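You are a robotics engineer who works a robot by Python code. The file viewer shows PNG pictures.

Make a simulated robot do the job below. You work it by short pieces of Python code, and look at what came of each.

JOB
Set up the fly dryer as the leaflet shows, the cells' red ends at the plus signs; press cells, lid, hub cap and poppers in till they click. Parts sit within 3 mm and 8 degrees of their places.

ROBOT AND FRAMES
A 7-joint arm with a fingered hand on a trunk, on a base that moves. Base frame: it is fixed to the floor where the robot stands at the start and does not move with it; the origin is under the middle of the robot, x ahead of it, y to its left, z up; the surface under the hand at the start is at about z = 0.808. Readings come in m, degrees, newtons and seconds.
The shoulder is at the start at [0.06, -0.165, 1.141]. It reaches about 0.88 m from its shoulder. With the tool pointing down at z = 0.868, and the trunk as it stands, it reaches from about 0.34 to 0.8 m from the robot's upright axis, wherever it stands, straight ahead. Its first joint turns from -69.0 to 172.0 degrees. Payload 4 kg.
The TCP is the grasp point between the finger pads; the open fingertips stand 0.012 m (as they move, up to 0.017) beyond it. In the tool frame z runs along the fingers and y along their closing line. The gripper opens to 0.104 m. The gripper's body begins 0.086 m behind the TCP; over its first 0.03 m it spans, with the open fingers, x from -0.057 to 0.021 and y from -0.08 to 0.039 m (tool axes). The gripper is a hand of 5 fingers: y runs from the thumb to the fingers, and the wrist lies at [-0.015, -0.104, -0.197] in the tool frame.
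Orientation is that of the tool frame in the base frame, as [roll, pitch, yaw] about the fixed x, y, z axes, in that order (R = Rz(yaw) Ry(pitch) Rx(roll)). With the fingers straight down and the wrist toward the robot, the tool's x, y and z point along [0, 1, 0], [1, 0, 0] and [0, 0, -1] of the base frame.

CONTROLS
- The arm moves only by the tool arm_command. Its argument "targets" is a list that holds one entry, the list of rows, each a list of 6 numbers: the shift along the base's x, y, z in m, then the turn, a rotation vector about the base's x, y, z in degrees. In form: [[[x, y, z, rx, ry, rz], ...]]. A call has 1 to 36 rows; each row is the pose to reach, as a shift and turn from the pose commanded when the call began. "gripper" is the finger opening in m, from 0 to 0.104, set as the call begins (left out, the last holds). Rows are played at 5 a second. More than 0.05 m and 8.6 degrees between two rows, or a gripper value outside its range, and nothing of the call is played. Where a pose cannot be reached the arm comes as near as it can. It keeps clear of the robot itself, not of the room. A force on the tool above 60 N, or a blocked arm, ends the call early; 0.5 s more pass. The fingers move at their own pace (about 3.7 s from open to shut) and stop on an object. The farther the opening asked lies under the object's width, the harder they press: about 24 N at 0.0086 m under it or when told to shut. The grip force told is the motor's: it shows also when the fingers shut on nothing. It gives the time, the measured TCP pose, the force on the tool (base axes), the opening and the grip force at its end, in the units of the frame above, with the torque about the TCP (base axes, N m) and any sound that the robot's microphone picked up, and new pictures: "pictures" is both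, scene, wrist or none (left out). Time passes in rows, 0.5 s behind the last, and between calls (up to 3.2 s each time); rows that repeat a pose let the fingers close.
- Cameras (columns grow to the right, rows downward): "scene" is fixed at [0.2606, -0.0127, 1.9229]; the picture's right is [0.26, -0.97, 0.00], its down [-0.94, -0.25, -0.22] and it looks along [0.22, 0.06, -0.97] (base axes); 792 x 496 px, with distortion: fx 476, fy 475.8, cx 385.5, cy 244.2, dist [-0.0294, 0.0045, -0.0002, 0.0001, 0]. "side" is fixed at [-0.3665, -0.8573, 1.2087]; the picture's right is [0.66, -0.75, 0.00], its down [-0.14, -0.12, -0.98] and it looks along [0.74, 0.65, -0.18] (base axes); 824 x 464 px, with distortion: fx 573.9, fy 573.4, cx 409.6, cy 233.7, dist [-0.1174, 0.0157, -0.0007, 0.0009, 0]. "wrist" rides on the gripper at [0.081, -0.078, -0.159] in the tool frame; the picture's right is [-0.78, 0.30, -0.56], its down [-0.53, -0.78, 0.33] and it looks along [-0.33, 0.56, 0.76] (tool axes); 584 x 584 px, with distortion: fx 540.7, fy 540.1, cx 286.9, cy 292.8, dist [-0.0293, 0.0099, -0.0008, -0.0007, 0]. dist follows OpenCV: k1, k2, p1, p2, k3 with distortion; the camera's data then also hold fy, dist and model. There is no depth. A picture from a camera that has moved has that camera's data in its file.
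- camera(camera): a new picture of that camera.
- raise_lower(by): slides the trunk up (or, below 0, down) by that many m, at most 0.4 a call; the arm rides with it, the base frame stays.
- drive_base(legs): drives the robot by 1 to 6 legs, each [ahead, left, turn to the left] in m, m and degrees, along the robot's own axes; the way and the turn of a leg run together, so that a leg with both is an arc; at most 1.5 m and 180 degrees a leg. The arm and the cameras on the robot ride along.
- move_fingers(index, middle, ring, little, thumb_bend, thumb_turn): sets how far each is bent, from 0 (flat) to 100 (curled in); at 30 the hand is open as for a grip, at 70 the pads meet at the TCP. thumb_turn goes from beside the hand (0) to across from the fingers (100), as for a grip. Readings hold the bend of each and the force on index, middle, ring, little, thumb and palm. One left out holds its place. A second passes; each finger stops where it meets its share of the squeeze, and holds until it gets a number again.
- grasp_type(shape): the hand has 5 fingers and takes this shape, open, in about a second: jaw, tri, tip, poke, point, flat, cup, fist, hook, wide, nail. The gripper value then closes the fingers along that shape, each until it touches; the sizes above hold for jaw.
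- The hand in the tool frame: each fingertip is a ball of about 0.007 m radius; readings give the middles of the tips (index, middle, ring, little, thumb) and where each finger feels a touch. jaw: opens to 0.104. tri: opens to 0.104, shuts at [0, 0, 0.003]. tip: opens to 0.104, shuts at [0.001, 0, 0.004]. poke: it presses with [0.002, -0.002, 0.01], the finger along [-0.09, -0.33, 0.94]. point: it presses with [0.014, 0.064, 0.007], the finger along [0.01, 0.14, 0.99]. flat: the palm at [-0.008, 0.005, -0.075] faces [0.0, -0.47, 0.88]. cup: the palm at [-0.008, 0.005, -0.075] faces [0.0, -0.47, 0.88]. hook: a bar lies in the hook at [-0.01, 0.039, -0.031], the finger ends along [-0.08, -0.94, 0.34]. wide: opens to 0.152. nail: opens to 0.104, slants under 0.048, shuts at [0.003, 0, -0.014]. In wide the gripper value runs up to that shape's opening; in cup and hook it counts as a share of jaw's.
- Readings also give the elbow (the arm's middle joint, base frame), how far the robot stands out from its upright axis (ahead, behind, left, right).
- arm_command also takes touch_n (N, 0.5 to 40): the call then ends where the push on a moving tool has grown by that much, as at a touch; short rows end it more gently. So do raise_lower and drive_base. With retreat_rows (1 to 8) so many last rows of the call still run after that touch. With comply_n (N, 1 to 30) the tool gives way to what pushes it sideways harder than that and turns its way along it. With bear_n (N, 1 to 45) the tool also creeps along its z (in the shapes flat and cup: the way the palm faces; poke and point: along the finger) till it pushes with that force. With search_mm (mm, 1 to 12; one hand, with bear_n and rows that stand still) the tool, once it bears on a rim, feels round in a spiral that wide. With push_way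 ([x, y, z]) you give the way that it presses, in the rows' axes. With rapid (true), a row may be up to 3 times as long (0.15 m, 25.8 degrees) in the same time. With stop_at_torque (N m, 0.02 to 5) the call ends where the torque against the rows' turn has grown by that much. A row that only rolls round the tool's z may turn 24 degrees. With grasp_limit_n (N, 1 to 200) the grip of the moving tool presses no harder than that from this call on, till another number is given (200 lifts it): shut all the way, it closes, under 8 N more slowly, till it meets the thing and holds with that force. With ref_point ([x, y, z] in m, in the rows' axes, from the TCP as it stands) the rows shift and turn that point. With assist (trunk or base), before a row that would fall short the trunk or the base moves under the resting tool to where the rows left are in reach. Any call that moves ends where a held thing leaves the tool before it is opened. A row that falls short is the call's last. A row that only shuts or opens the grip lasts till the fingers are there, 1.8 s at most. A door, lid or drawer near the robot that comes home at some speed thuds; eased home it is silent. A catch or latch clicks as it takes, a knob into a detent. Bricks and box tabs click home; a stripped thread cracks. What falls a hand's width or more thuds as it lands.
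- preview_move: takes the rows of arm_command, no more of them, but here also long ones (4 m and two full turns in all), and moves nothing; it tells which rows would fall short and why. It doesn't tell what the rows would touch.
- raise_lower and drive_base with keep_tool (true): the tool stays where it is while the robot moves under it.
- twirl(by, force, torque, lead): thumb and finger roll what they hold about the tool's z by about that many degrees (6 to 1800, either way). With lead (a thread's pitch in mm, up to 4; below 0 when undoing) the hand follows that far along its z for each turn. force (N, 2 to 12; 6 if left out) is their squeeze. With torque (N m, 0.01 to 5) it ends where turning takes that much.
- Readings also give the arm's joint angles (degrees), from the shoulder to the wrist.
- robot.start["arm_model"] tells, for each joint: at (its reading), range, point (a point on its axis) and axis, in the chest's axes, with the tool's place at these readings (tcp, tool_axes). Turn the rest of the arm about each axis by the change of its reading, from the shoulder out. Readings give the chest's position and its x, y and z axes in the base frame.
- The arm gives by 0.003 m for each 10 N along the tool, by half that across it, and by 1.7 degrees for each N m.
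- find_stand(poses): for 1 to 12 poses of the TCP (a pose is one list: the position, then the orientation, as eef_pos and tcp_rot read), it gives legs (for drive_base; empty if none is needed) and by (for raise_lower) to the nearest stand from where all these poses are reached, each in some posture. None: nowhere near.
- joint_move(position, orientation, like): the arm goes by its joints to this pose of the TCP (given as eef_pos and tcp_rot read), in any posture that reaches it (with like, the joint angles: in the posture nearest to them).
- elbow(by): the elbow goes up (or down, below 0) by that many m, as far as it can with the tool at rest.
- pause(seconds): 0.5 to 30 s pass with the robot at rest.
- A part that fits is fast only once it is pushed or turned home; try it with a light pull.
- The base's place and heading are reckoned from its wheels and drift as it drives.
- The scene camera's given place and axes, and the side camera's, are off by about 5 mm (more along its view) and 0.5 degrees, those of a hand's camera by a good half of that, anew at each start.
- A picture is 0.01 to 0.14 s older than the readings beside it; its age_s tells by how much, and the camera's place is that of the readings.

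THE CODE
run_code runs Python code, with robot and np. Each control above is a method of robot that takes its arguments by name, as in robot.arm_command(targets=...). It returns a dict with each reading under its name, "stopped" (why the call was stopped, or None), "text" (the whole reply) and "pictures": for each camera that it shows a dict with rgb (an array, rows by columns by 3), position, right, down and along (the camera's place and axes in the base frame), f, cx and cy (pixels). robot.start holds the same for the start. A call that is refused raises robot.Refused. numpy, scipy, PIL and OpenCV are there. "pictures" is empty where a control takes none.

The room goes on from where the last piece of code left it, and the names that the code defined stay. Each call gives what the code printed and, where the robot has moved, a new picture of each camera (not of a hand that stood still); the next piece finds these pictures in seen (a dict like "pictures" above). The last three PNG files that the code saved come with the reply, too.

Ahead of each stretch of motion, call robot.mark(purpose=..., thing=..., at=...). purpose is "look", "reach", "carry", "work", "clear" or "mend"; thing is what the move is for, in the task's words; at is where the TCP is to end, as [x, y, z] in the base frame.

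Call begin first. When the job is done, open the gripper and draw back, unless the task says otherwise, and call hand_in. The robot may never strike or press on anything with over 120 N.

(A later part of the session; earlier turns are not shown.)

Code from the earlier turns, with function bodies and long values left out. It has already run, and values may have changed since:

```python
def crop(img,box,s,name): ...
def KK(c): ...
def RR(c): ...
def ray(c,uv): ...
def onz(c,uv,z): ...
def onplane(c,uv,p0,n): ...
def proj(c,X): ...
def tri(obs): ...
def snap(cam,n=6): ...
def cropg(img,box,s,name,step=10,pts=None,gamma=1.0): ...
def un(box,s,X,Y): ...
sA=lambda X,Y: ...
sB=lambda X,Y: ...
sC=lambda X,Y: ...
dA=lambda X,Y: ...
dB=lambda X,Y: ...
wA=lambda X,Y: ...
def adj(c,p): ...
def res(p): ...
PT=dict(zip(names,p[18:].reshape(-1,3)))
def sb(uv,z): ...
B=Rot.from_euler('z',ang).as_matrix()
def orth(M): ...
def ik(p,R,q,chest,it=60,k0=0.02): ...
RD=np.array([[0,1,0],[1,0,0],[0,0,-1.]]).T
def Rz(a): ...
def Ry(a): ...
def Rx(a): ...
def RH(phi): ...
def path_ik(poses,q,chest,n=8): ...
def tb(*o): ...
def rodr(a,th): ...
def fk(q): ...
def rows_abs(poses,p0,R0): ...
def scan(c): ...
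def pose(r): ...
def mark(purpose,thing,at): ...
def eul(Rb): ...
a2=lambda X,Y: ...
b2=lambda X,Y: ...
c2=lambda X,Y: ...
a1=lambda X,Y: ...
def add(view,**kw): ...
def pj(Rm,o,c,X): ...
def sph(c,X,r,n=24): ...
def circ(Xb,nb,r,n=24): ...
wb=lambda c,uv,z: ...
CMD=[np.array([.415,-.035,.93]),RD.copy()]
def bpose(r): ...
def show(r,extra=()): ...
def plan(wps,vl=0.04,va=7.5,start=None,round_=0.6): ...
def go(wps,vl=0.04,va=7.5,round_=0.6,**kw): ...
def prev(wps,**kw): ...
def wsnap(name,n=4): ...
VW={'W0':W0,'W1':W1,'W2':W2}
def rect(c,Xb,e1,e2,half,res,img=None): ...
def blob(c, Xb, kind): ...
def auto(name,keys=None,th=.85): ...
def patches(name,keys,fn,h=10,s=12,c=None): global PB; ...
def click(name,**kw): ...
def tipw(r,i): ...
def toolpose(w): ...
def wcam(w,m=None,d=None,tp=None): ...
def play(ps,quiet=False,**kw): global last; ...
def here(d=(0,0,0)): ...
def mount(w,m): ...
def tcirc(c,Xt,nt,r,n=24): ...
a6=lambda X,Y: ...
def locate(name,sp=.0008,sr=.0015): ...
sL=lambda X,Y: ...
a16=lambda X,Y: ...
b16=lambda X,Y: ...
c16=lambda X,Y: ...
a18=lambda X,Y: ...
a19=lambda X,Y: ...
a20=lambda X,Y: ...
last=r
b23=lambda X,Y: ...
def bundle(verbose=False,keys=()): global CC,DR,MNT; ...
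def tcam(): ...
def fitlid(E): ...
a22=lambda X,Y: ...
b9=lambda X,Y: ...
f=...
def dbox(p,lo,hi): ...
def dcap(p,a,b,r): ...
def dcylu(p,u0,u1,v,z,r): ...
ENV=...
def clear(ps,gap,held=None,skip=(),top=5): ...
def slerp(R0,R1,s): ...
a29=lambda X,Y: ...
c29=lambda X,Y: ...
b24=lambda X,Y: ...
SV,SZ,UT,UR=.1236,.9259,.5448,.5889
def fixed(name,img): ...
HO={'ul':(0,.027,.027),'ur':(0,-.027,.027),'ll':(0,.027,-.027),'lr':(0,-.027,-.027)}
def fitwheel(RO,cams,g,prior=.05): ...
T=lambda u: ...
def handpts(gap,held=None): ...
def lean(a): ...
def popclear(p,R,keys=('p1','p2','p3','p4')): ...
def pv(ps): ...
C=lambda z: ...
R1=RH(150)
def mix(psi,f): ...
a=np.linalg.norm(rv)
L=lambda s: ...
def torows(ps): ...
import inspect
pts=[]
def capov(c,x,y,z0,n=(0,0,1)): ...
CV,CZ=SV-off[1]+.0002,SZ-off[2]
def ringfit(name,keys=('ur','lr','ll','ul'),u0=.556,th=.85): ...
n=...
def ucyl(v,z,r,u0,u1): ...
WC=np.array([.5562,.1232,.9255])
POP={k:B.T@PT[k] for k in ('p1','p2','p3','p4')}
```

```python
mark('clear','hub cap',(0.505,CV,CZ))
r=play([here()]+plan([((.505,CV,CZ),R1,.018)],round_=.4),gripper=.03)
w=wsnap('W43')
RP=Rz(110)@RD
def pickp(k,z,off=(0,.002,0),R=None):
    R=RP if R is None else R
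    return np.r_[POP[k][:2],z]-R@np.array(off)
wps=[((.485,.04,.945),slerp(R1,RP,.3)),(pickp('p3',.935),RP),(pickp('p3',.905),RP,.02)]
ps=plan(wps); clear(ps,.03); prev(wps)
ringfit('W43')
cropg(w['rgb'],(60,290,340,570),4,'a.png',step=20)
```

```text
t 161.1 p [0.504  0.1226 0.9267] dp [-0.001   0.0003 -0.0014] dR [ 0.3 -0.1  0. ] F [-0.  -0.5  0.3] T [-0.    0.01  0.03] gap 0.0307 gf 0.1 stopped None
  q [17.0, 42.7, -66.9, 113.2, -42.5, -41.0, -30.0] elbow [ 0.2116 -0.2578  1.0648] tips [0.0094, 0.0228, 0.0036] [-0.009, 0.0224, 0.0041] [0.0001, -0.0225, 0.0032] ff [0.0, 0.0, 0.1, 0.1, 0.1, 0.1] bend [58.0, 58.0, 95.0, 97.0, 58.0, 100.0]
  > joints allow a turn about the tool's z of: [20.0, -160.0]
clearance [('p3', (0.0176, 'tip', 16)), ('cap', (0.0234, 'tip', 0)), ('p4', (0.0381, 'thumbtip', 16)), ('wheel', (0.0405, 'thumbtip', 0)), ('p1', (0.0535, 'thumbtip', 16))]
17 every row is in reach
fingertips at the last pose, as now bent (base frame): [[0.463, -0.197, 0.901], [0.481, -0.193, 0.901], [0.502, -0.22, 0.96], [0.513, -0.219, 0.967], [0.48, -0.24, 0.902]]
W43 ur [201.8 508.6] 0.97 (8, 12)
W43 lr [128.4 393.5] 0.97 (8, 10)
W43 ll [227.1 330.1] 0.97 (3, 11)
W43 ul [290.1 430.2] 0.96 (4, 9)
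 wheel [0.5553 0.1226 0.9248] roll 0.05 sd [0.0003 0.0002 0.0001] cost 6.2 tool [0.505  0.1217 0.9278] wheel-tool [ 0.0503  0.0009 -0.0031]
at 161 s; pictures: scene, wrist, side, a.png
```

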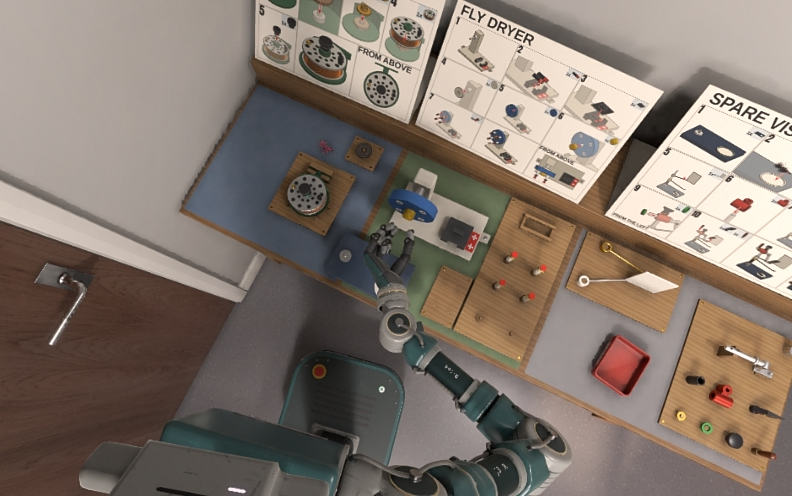

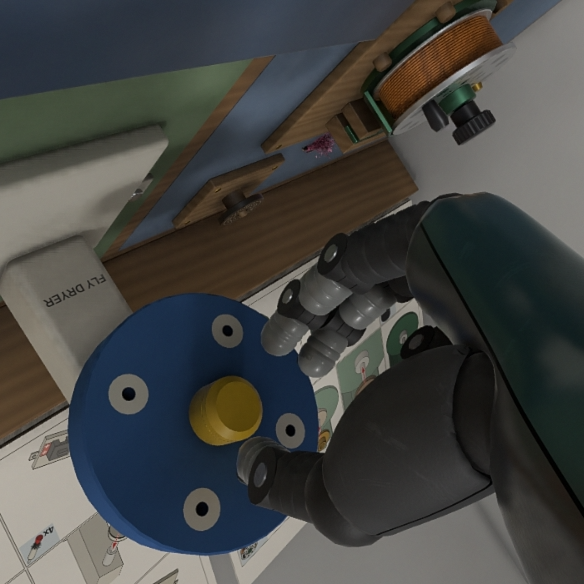

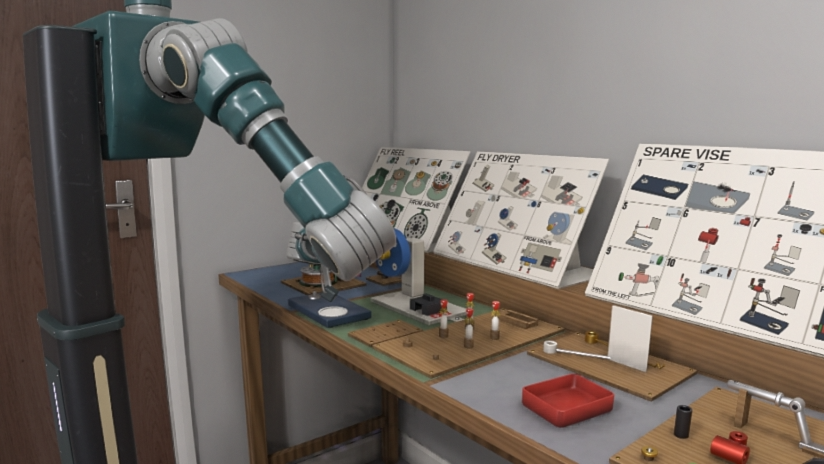

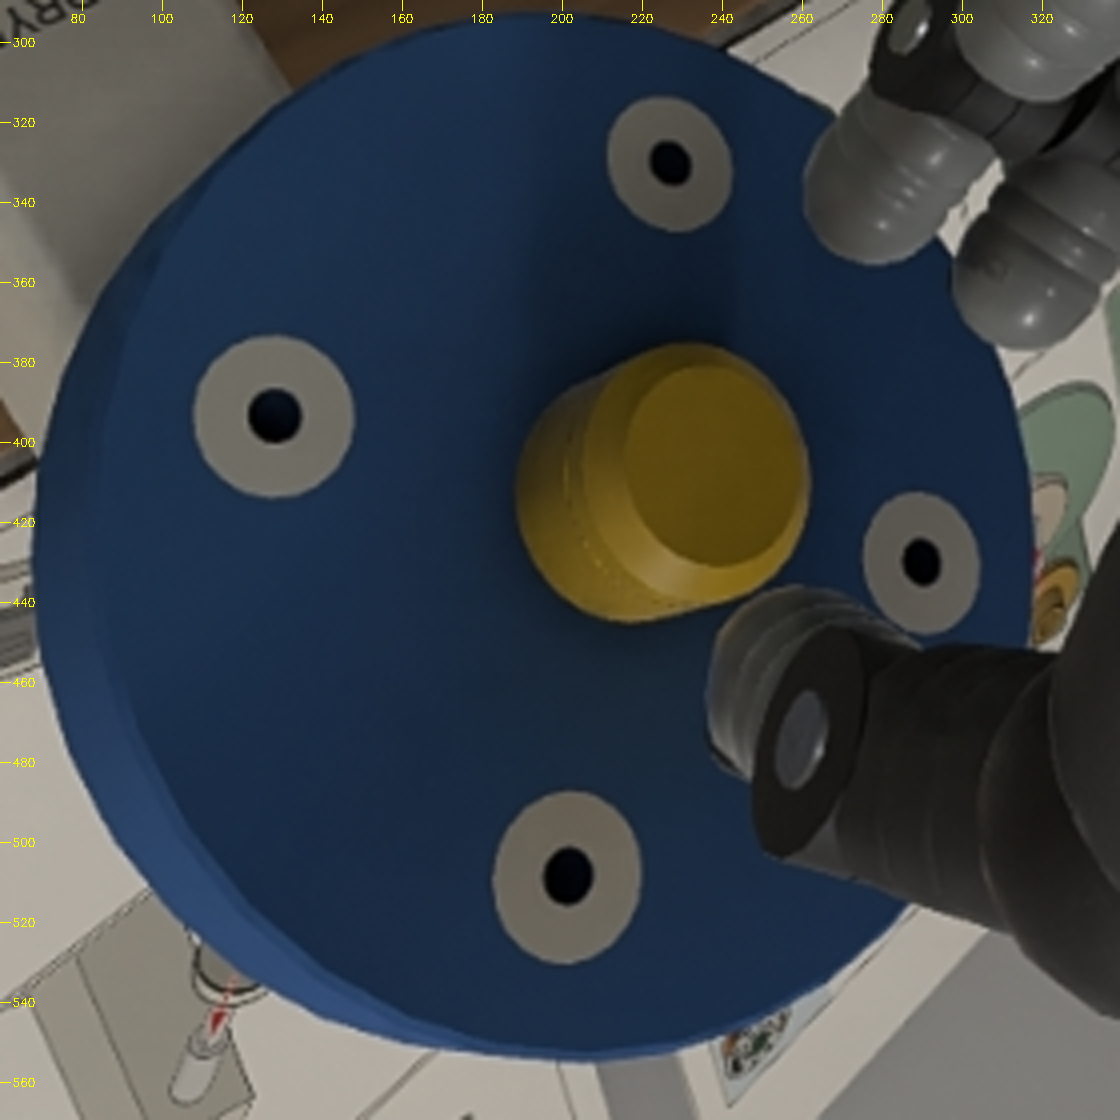

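```python
mark('reach','popper',pickp('p3',.844))
r=go(wps)
w=wsnap('W44'); c=wcam(w)
def popov(c,xy):
    P=[circ(np.r_[xy,z],(0,0,1),r_) for z,r_ in ((.8825,.007),(.827,.00575))]
    return np.vstack([proj(c,p) for p in P])
cropg(w['rgb'],(150,320,330,500),6,'a.png',step=10,pts=popov(c,POP['p3'][:2]),gamma=.8)
```

```text
t 164.9 p [ 0.5077 -0.1265  0.9036] dp [-0.001   0.0013 -0.0014] dR [ 0.4 -0.1 -0. ] F [ 0.7 -0.1 -0.3] T [-0.04 -0.01 -0.03] gap 0.0307 gf 0.1 stopped None
  q [55.5, 64.6, -77.4, 79.4, 118.6, -69.9, -99.0] elbow [ 0.2808 -0.3289  1.2239] tips [0.0094, 0.0228, 0.0036] [-0.0095, 0.0226, 0.0041] [0.0001, -0.0225, 0.0032] ff [0.0, 0.1, 0.1, 0.1, 0.1, 0.1] bend [58.0, 58.0, 95.0, 97.0, 58.0, 100.0]
  > joints allow a turn about the tool's z of: [60.0, -100.0]
at 165 s; pictures: scene, wrist, side, a.png
```

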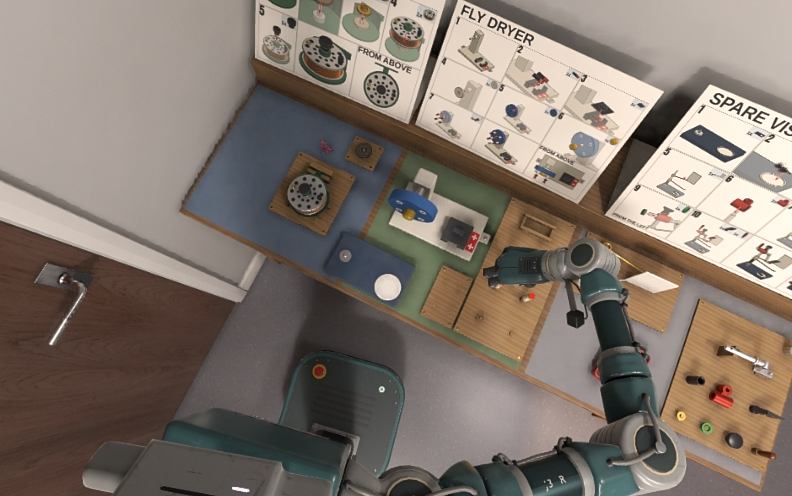

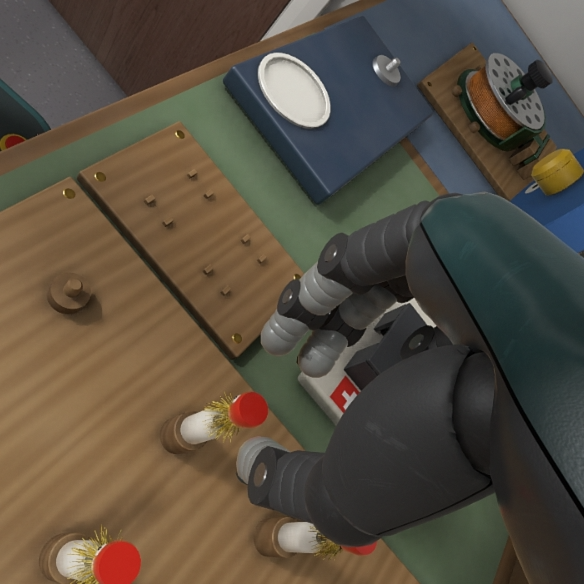

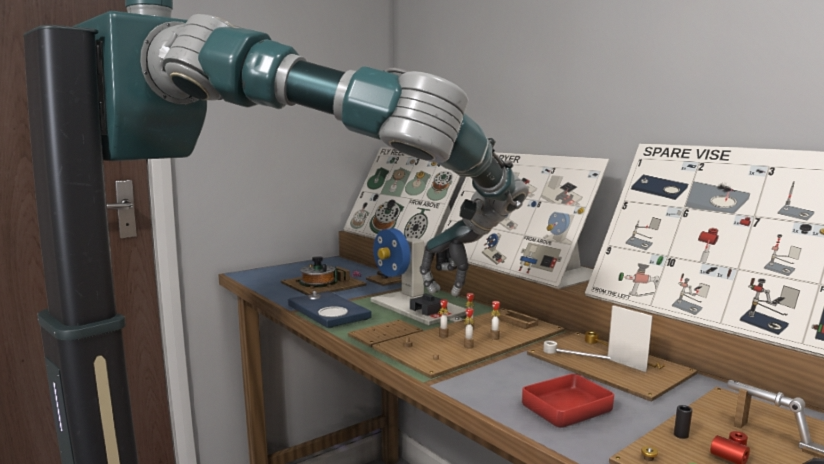

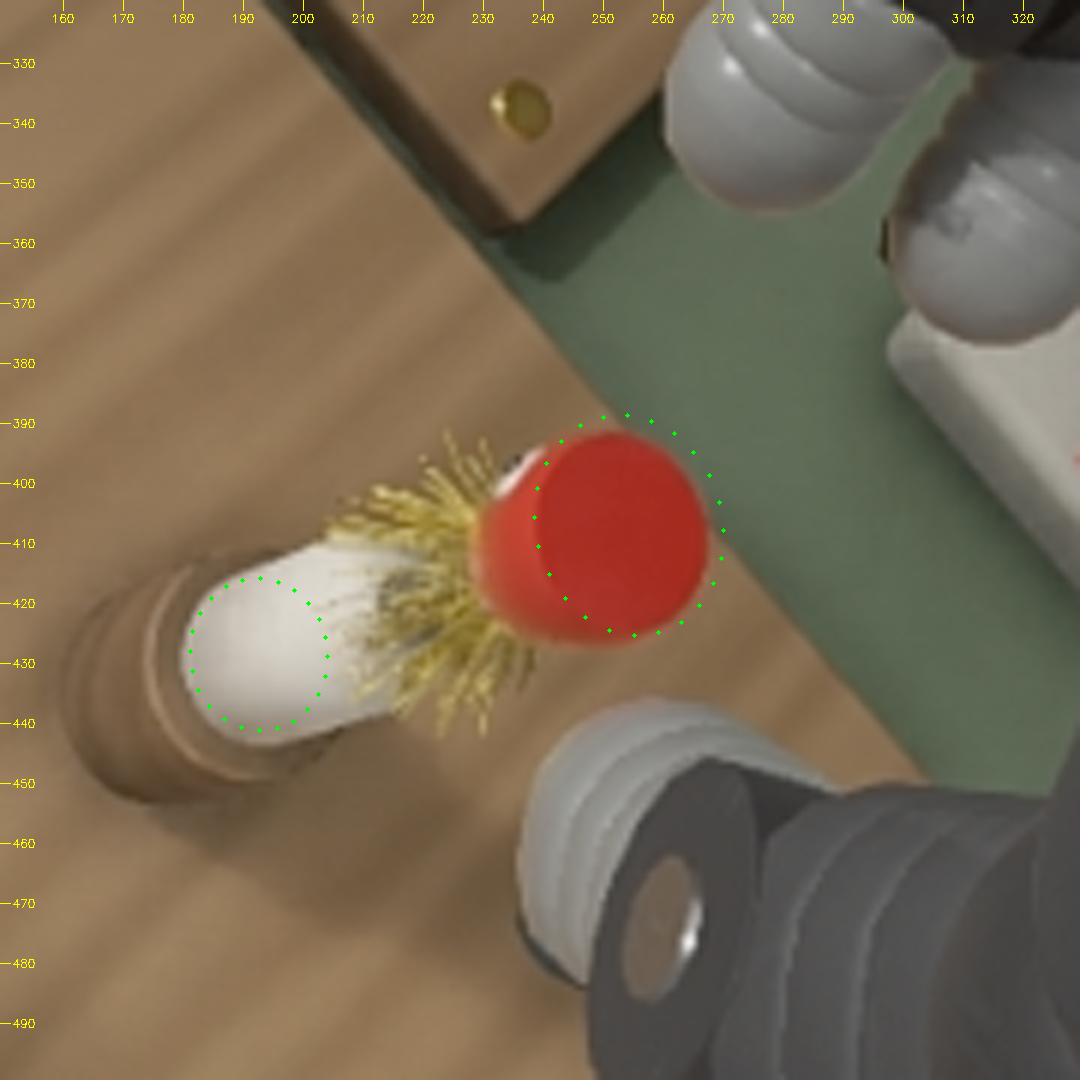

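```python
p,R=c['tool']; pb=B.T@p
h=wb(c,(252.5,409.2),.8825); b=wb(c,(191.5,430.3),.827); print(h,b,pb,CMD[0],'rel',RP.T@(h-pb),RP.T@(b-pb))
rel=((h+b)/2-pb)[:2]; xy=CMD[0][:2]+rel-(RP@np.array([0.0003,.002,0]))[:2]; print(xy,CMD[0])
assert np.linalg.norm(xy-CMD[0][:2])<.003
r=go([(np.r_[xy,.888],RP,.015),(np.r_[xy,.852],RP,.015),(np.r_[xy,.8445],RP,.006)],round_=.4)
w=wsnap('W45'); c=wcam(w)
cropg(w['rgb'],(190,290,410,500),5,'a.png',step=10,pts=popov(c,POP['p3'][:2]),gamma=.8)
```

```text
[ 0.508  -0.1273  0.8825] [ 0.5081 -0.127   0.827 ] [ 0.5078 -0.1273  0.904 ] [ 0.5087 -0.1278  0.905 ] rel [-0.0001 -0.      0.0215] [-0.0004  0.0002  0.077 ]
[ 0.5099 -0.1294] [ 0.5087 -0.1278  0.905 ]
t 166.5 p [ 0.5077 -0.1289  0.845 ] dp [-0.0022  0.0005  0.0005] dR [ 0.4 -0.1 -0. ] F [-0.1 -0.5 -0.6] T [ 0.03  0.02 -0.01] gap 0.0307 gf 0.1 stopped None
  q [50.0, 59.5, -77.1, 71.0, 118.6, -67.2, -105.4] elbow [ 0.2875 -0.3109  1.1957] tips [0.0094, 0.0228, 0.0036] [-0.0095, 0.0226, 0.0041] [0.0001, -0.0225, 0.0032] ff [0.0, 0.0, 0.0, 0.0, 0.0, 0.1] bend [58.0, 58.0, 95.0, 97.0, 58.0, 100.0]
  > joints allow a turn about the tool's z of: [60.0, -100.0]
at 167 s; pictures: scene, wrist, side, a.png
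```

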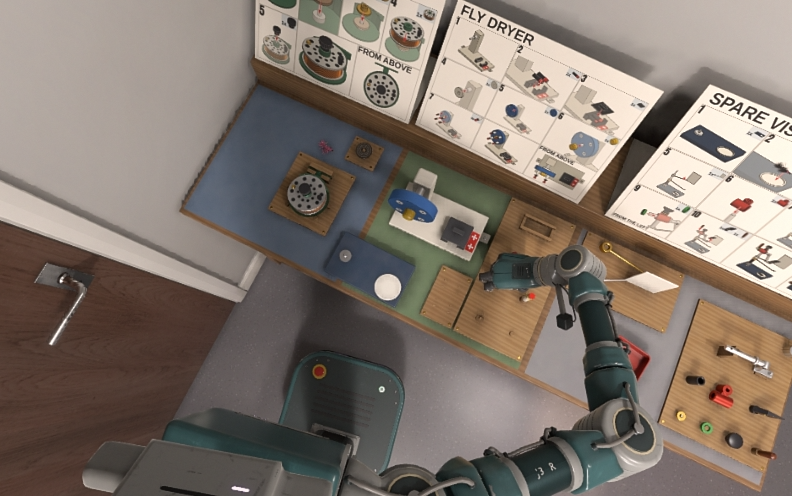

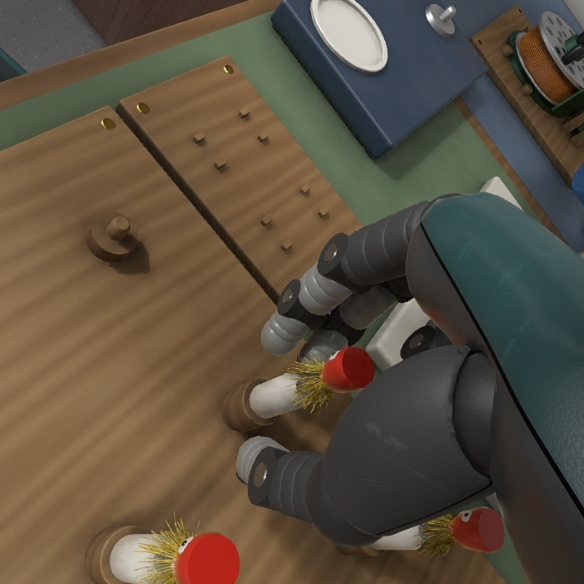

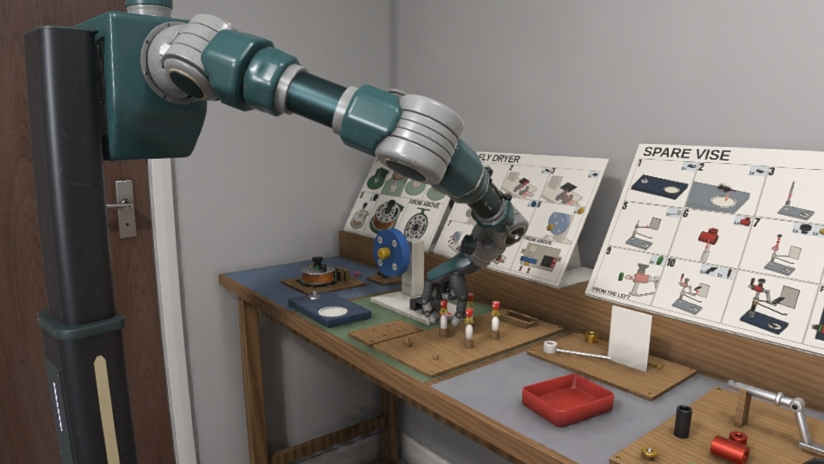

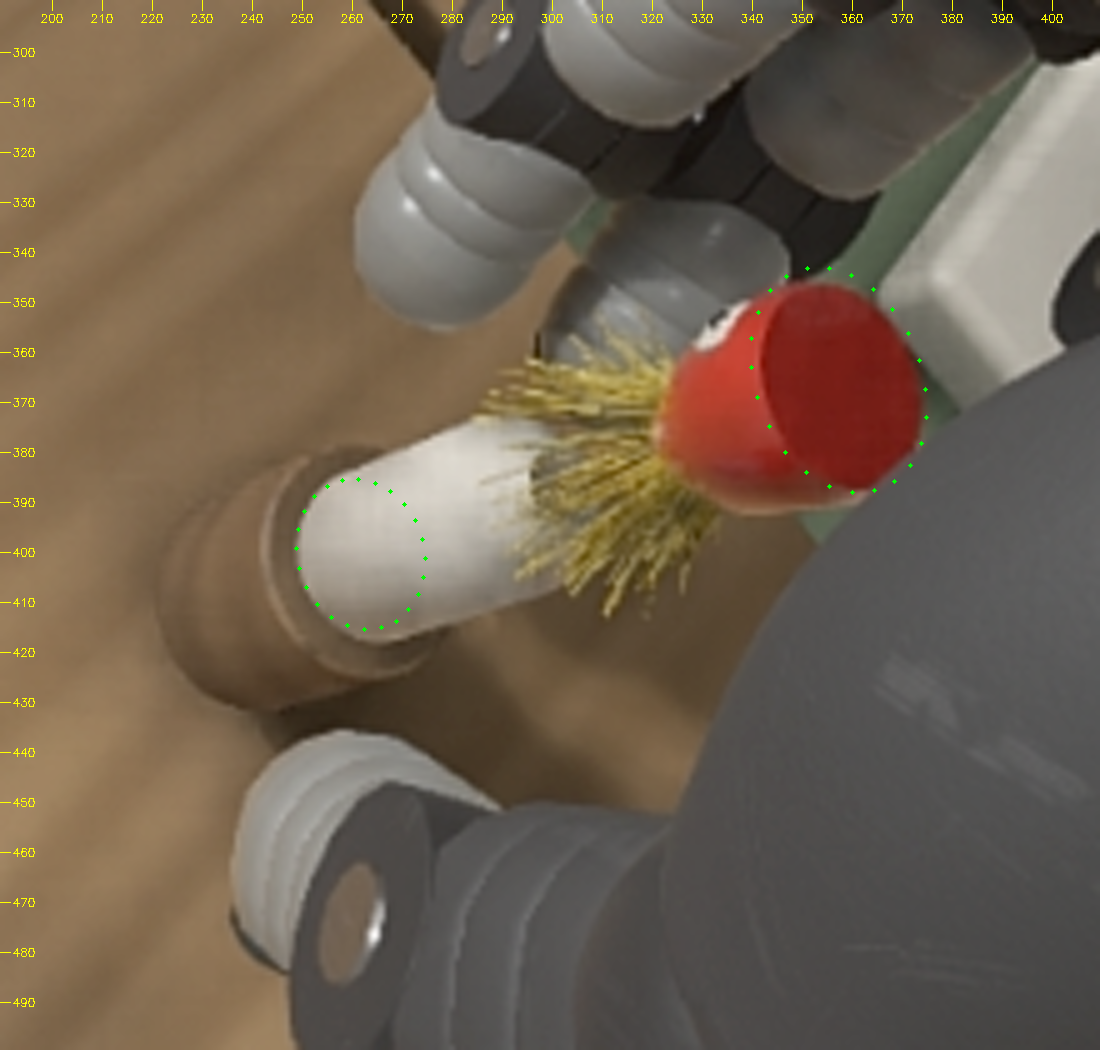

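```python
p,R=c['tool']; pb=B.T@p
h=wb(c,(358.3,367),.8825); b=wb(c,(262.7,401.5),.827); Rb=B.T@R; print(h,b,pb,'rel',Rb.T@(h-pb),Rb.T@(b-pb))
tips=np.array(last['fingertips']); print(proj(c,p+tips@R.T))
def tz(c,uv,z):
    p,R=c['tool']; o=R.T@(c['position']-p); d=R.T@ray(c,uv); return o+d*(z-o[2])/d[2]
print(tz(c,(278,336.5),.0036),tz(c,(315,358.5),.004))
```

```text
[ 0.5085 -0.1262  0.8825] [ 0.5086 -0.126   0.827 ] [ 0.5082 -0.1298  0.8454] rel [-0.0016  0.0035 -0.0371] [-0.0016  0.0033  0.0184]
[[276.4254 334.3074]
 [314.061  359.8414]
 [454.8182 423.116 ]
 [497.3737 441.4446]
 [257.9528 459.4259]]
[0.0085 0.0224 0.0036] [-0.0097  0.0233  0.004 ]
at 167 s; pictures: none, as the robot has not moved
```

```python
r=play([here()]*3,gripper=0,grasp_limit_n=20)
w=wsnap('W46'); c=wcam(w)
cropg(w['rgb'],(190,290,410,500),5,'a.png',step=10,pts=popov(c,POP['p3'][:2]),gamma=.8)
```

```text
t 168.8 p [ 0.5081 -0.1286  0.8453] dp [-0.0018  0.0008  0.0008] dR [0.3 0.  0.1] F [-0.3 -0.8  0.1] T [ 0.03  0.03 -0.01] gap 0.0024 gf 13.7 stopped None
  q [50.1, 59.5, -77.1, 71.1, 118.6, -67.1, -105.4] elbow [ 0.2875 -0.3109  1.1957] tips [0.0078, 0.0008, 0.002] [-0.0092, 0.012, 0.0055] [0.0009, -0.0051, 0.0023] ff [0.0, 15.0, 0.0, 0.1, 19.4, 0.0] bend [72.0, 65.0, 100.0, 100.0, 69.0, 100.0]
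  > mean force: [-0.06, 0.0, -0.03]
  > touch: [-, [-0.0073, 0.0086, 0.0041], -, -, [0.001, -0.0019, 0.0018]]
  > joints allow a turn about the tool's z of: [60.0, -100.0]
at 169 s; pictures: scene, wrist, side, a.png
```

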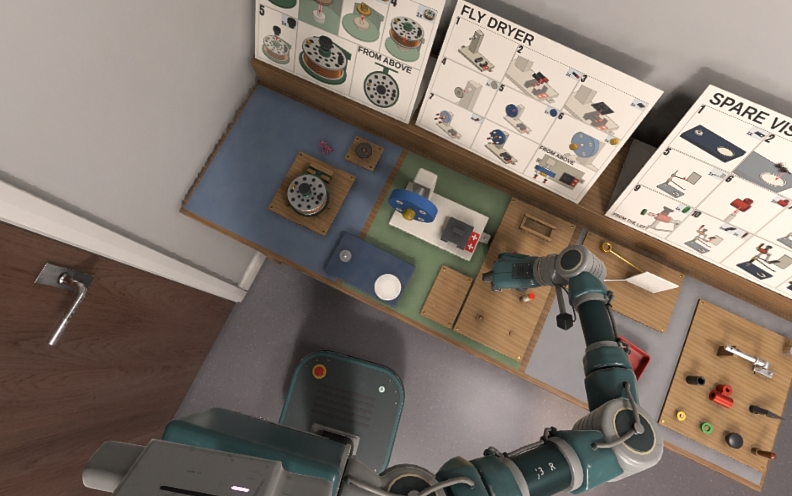

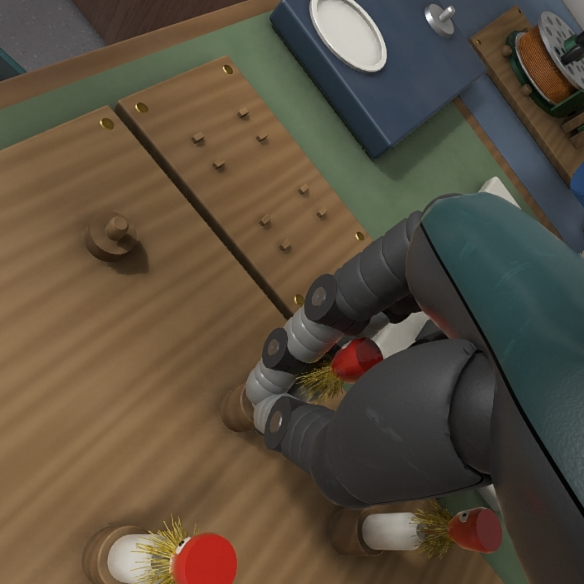

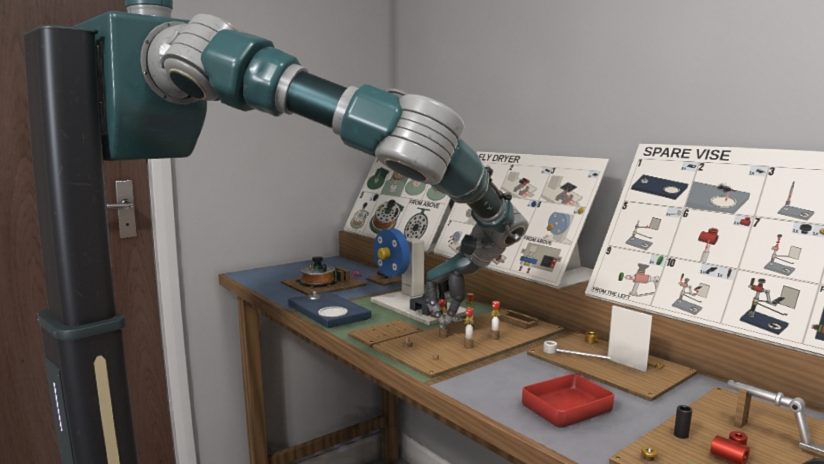

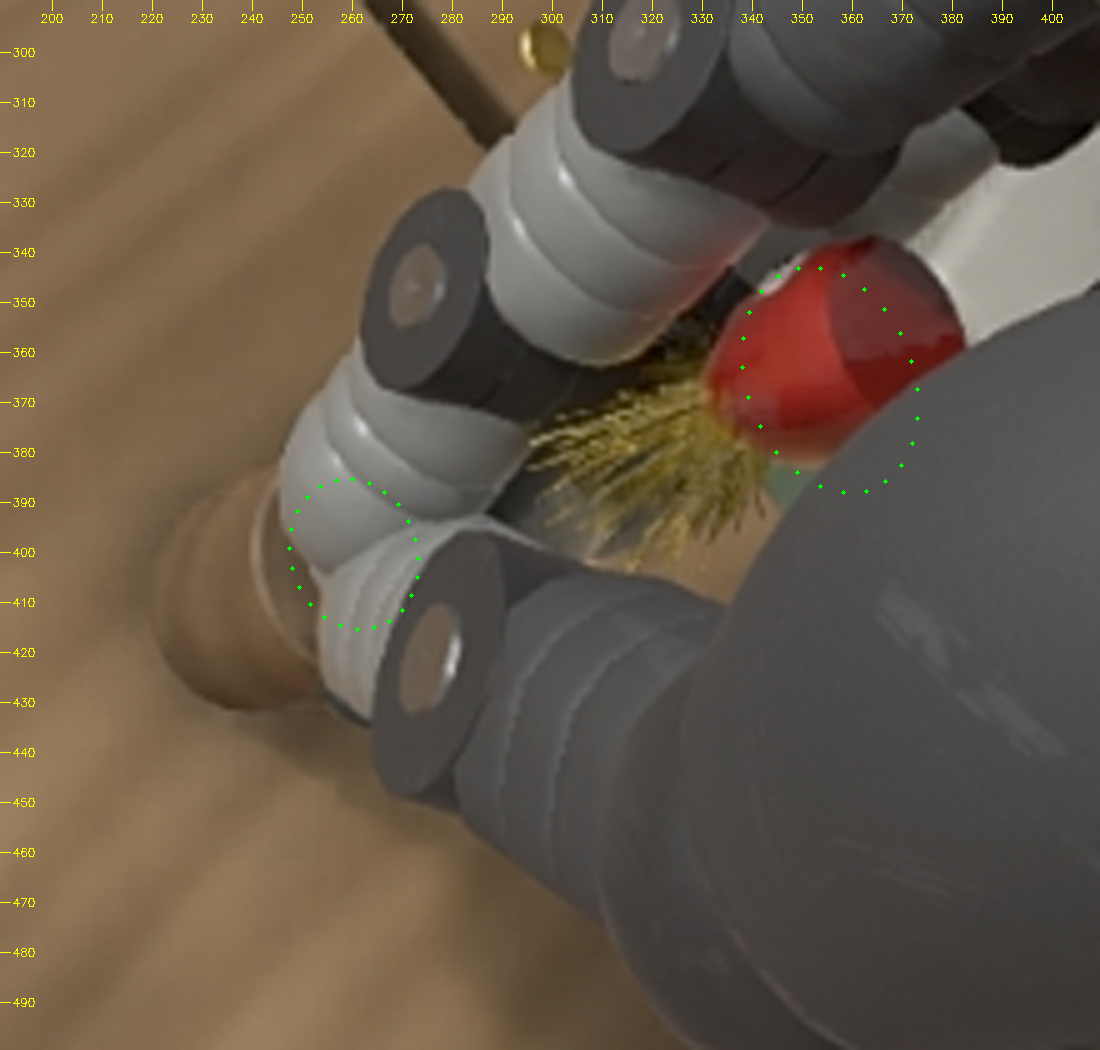

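```python
HL={k:WC+np.array(HO[k]) for k in HO}
mark('carry','popper',HL['lr']-[.017,0,0])
r=go([(CMD[0]+[0,0,.016],RP,.005),(CMD[0]+[0,0,.04],RP,.012)],round_=.4)
w=wsnap('W47'); c=wcam(w)
cropg(w['rgb'],(190,290,410,500),5,'a.png',step=10,gamma=.8)
d=snap('side',6); VW['D47']=d; cropg(d['rgb'],(400,250,500,350),10,'b.png',step=10)
```

```text
t 170.7 p [ 0.5079 -0.1295  0.8832] dp [-0.002  -0.0001 -0.0013] dR [0.3 0.1 0.1] F [-0.7  0.2 -0.5] T [ 0.03 -0.05  0.  ] gap 0.0031 gf 19.0 stopped None
  q [53.3, 63.0, -77.1, 76.5, 118.5, -69.0, -101.3] elbow [ 0.2831 -0.321   1.2114] tips [0.0073, -0.0001, 0.0021] [-0.0093, 0.0119, 0.004] [-0.0001, -0.0072, 0.0021] ff [8.5, 16.4, 0.1, 0.1, 13.9, 0.0] bend [72.0, 66.0, 100.0, 100.0, 69.0, 100.0]
  > touch: [[0.0026, 0.0021, 0.0023], [-0.0073, 0.009, 0.0043], -, -, [-0.001, -0.002, 0.0025]]
  > joints allow a turn about the tool's z of: [60.0, -100.0]
at 171 s; pictures: scene, wrist, side, a.png, b.png
```

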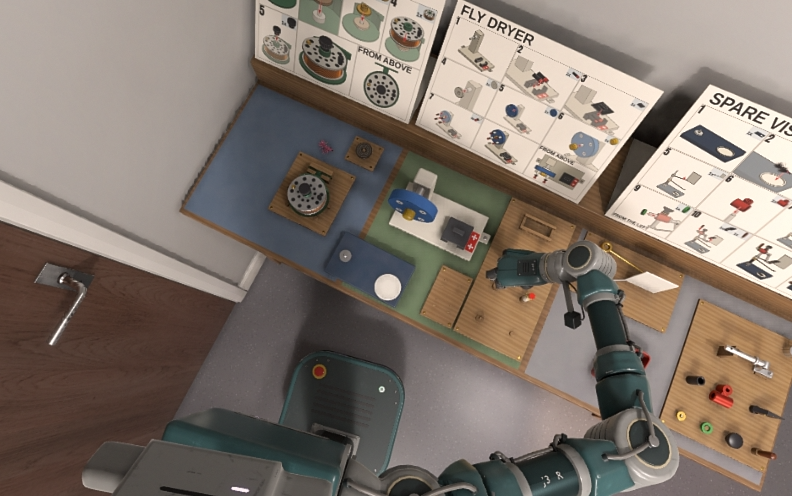

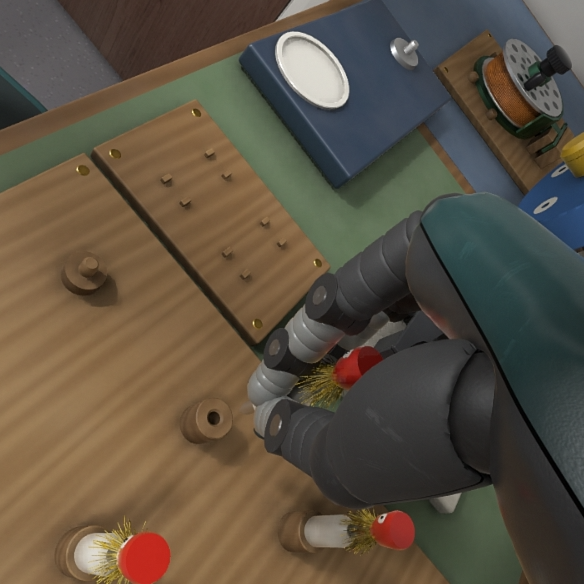

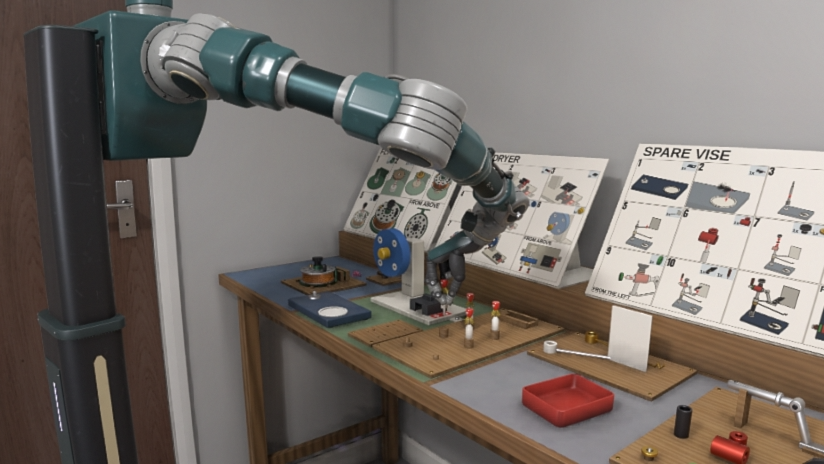

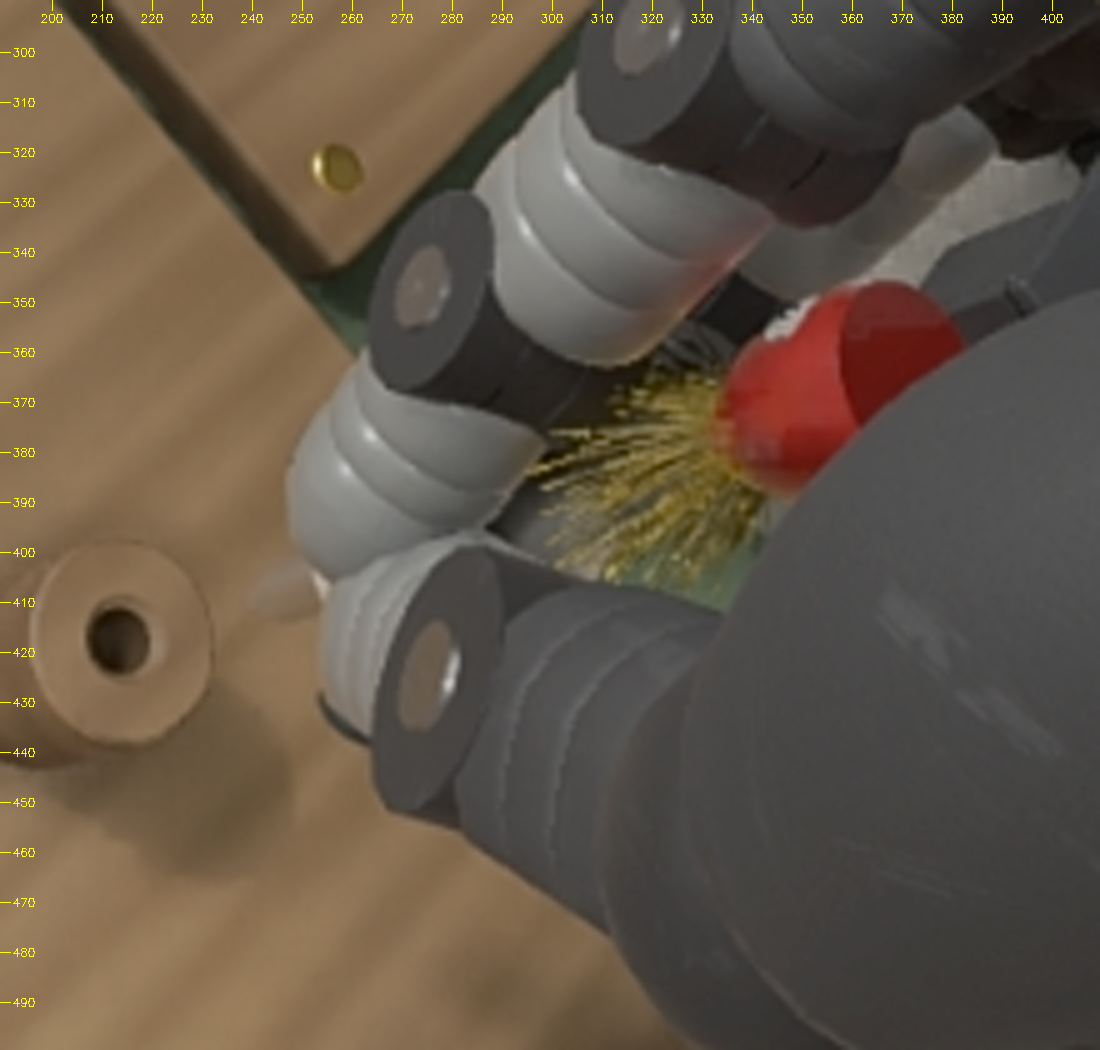

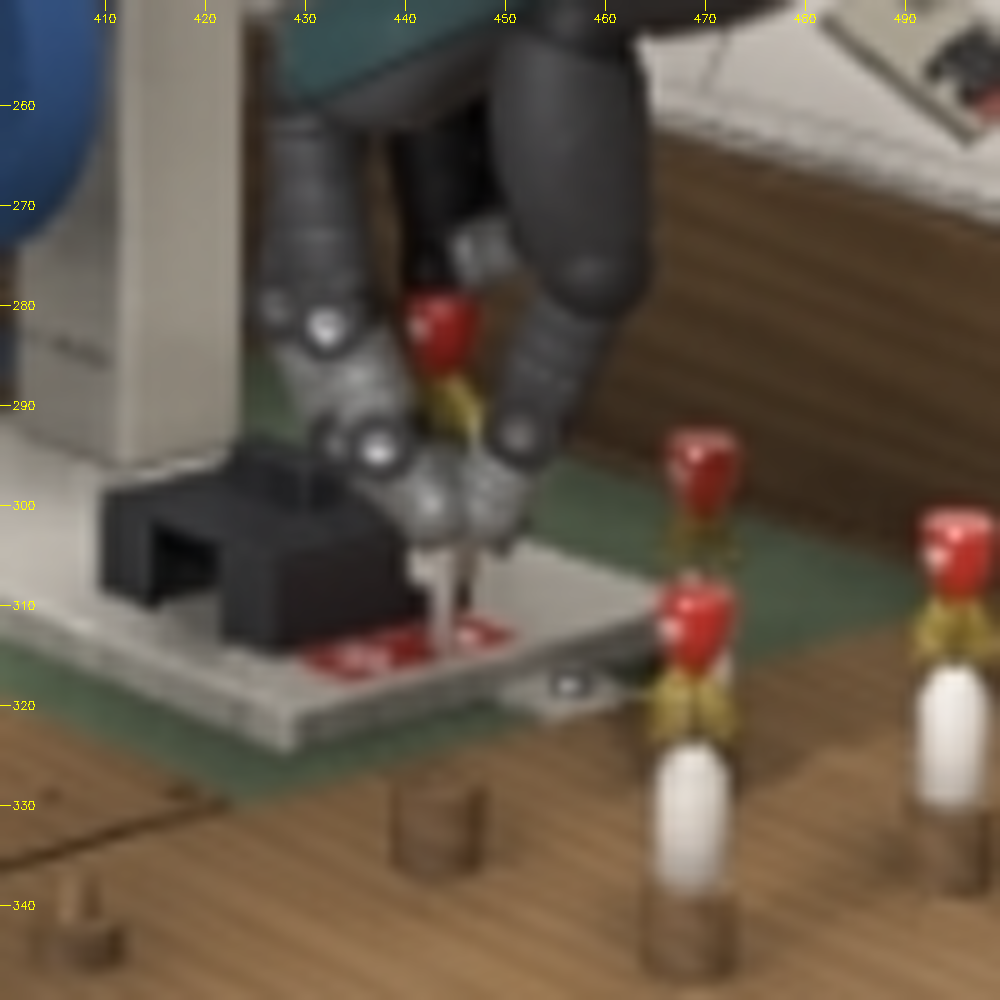

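```python
cd=fixed('D',VW['D47']['rgb']) if 'rgb' in VW['D47'] else None
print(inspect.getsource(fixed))
def popm(c,base,n,L=.015):
    n=np.array(n,float); n/=np.linalg.norm(n); base=np.array(base)
    return np.vstack([tcirc(c,base+s*n,n,r_,k) for s,r_,k in ((-.0555,.0066,30),(0,.006,24),(L-.002,.002,12),(L,.0012,8))])
for z in (-.0365,-.0375,-.0385): print('head',tz(c,(373,365.8),z))
for z in (.030,.032,.034): print('tip',tz(c,(241.5,410),z))
H=tz(c,(373,365.8),-.0375); T=tz(c,(241.5,410),.033); n=(T-H)/np.linalg.norm(T-H); base=H+.0555*n; print(base,n,np.degrees(np.arcsin(n[:2])),'at grip',H+n*(.003+.0375))
cropg(w['rgb'],(225,335,395,430),7,'a.png',step=10,gamma=.8,pts=popm(c,base,n))
p,R=c['tool']; pts=proj(CC['D'],np.array([p+R@x for x in (H,base,T)])); print(pts)
cropg(VW['D47']['rgb'],(420,270,470,325),18,'b.png',step=5,pts=pts)
a=w['rgb'][390:430,225:270].astype(float); f=a[...,2]/a[...,0]; f=np.clip((f-f.min())/(np.percentile(f,80)-f.min()),0,1)
cropg(np.pad((np.dstack([f]*3)*255).astype(np.uint8),((390,0),(225,0),(0,0))),(225,390,270,430),20,'c.png',step=5,pts=popm(c,base,n))
```

```text
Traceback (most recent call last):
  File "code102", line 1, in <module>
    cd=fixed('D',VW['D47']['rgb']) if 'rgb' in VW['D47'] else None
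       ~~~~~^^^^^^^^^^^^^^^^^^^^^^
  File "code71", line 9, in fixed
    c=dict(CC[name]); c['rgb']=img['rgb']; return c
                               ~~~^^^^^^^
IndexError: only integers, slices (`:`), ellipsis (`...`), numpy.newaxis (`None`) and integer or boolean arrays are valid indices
at 171 s; pictures: none, as the robot has not moved
```

```python
def popm(c,base,n,L=.015):
    n=np.array(n,float); n/=np.linalg.norm(n); base=np.array(base)
    return np.vstack([tcirc(c,base+s*n,n,r_,k) for s,r_,k in ((-.0555,.0066,30),(0,.006,24),(L-.002,.002,12),(L,.0012,8))])
for z in (-.0365,-.0375,-.0385): print('head',tz(c,(373,365.8),z))
for z in (.030,.032,.034): print('tip',tz(c,(241.5,410),z))
H=tz(c,(373,365.8),-.0375); T=tz(c,(241.5,410),.033); n=(T-H)/np.linalg.norm(T-H); base=H+.0555*n; print(base,n,np.degrees(np.arcsin(n[:2])),'at grip',H+n*(.003+.0375))
cropg(w['rgb'],(225,335,395,430),7,'a.png',step=10,gamma=.8,pts=popm(c,base,n))
p,R=c['tool']; pts=proj(CC['D'],np.array([p+R@x for x in (H,base,T)])); print(pts)
cropg(VW['D47']['rgb'],(420,270,470,325),18,'b.png',step=5,pts=pts)
a=w['rgb'][390:430,225:270].astype(float); f=a[...,2]/a[...,0]; f=np.clip((f-f.min())/(np.percentile(f,80)-f.min()),0,1)
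cropg(np.pad((np.dstack([f]*3)*255).astype(np.uint8),((390,0),(225,0),(0,0))),(225,390,270,430),20,'c.png',step=5,pts=popm(c,base,n))
```

```text
head [-0.0072  0.0073 -0.0365]
head [-0.0065  0.0066 -0.0375]
head [-0.0058  0.0059 -0.0385]
tip [0.0003 0.001  0.03  ]
tip [-0.0005  0.0018  0.032 ]
tip [-0.0014  0.0026  0.034 ]
[-0.0022  0.0032  0.0177] [ 0.0782 -0.0624  0.995 ] [ 4.4831 -3.5751] at grip [-0.0033  0.0041  0.0028]
[[444.3776 279.3039]
 [444.3548 307.708 ]
 [444.3455 315.5008]]
at 171 s; pictures: a.png, b.png, c.png
```

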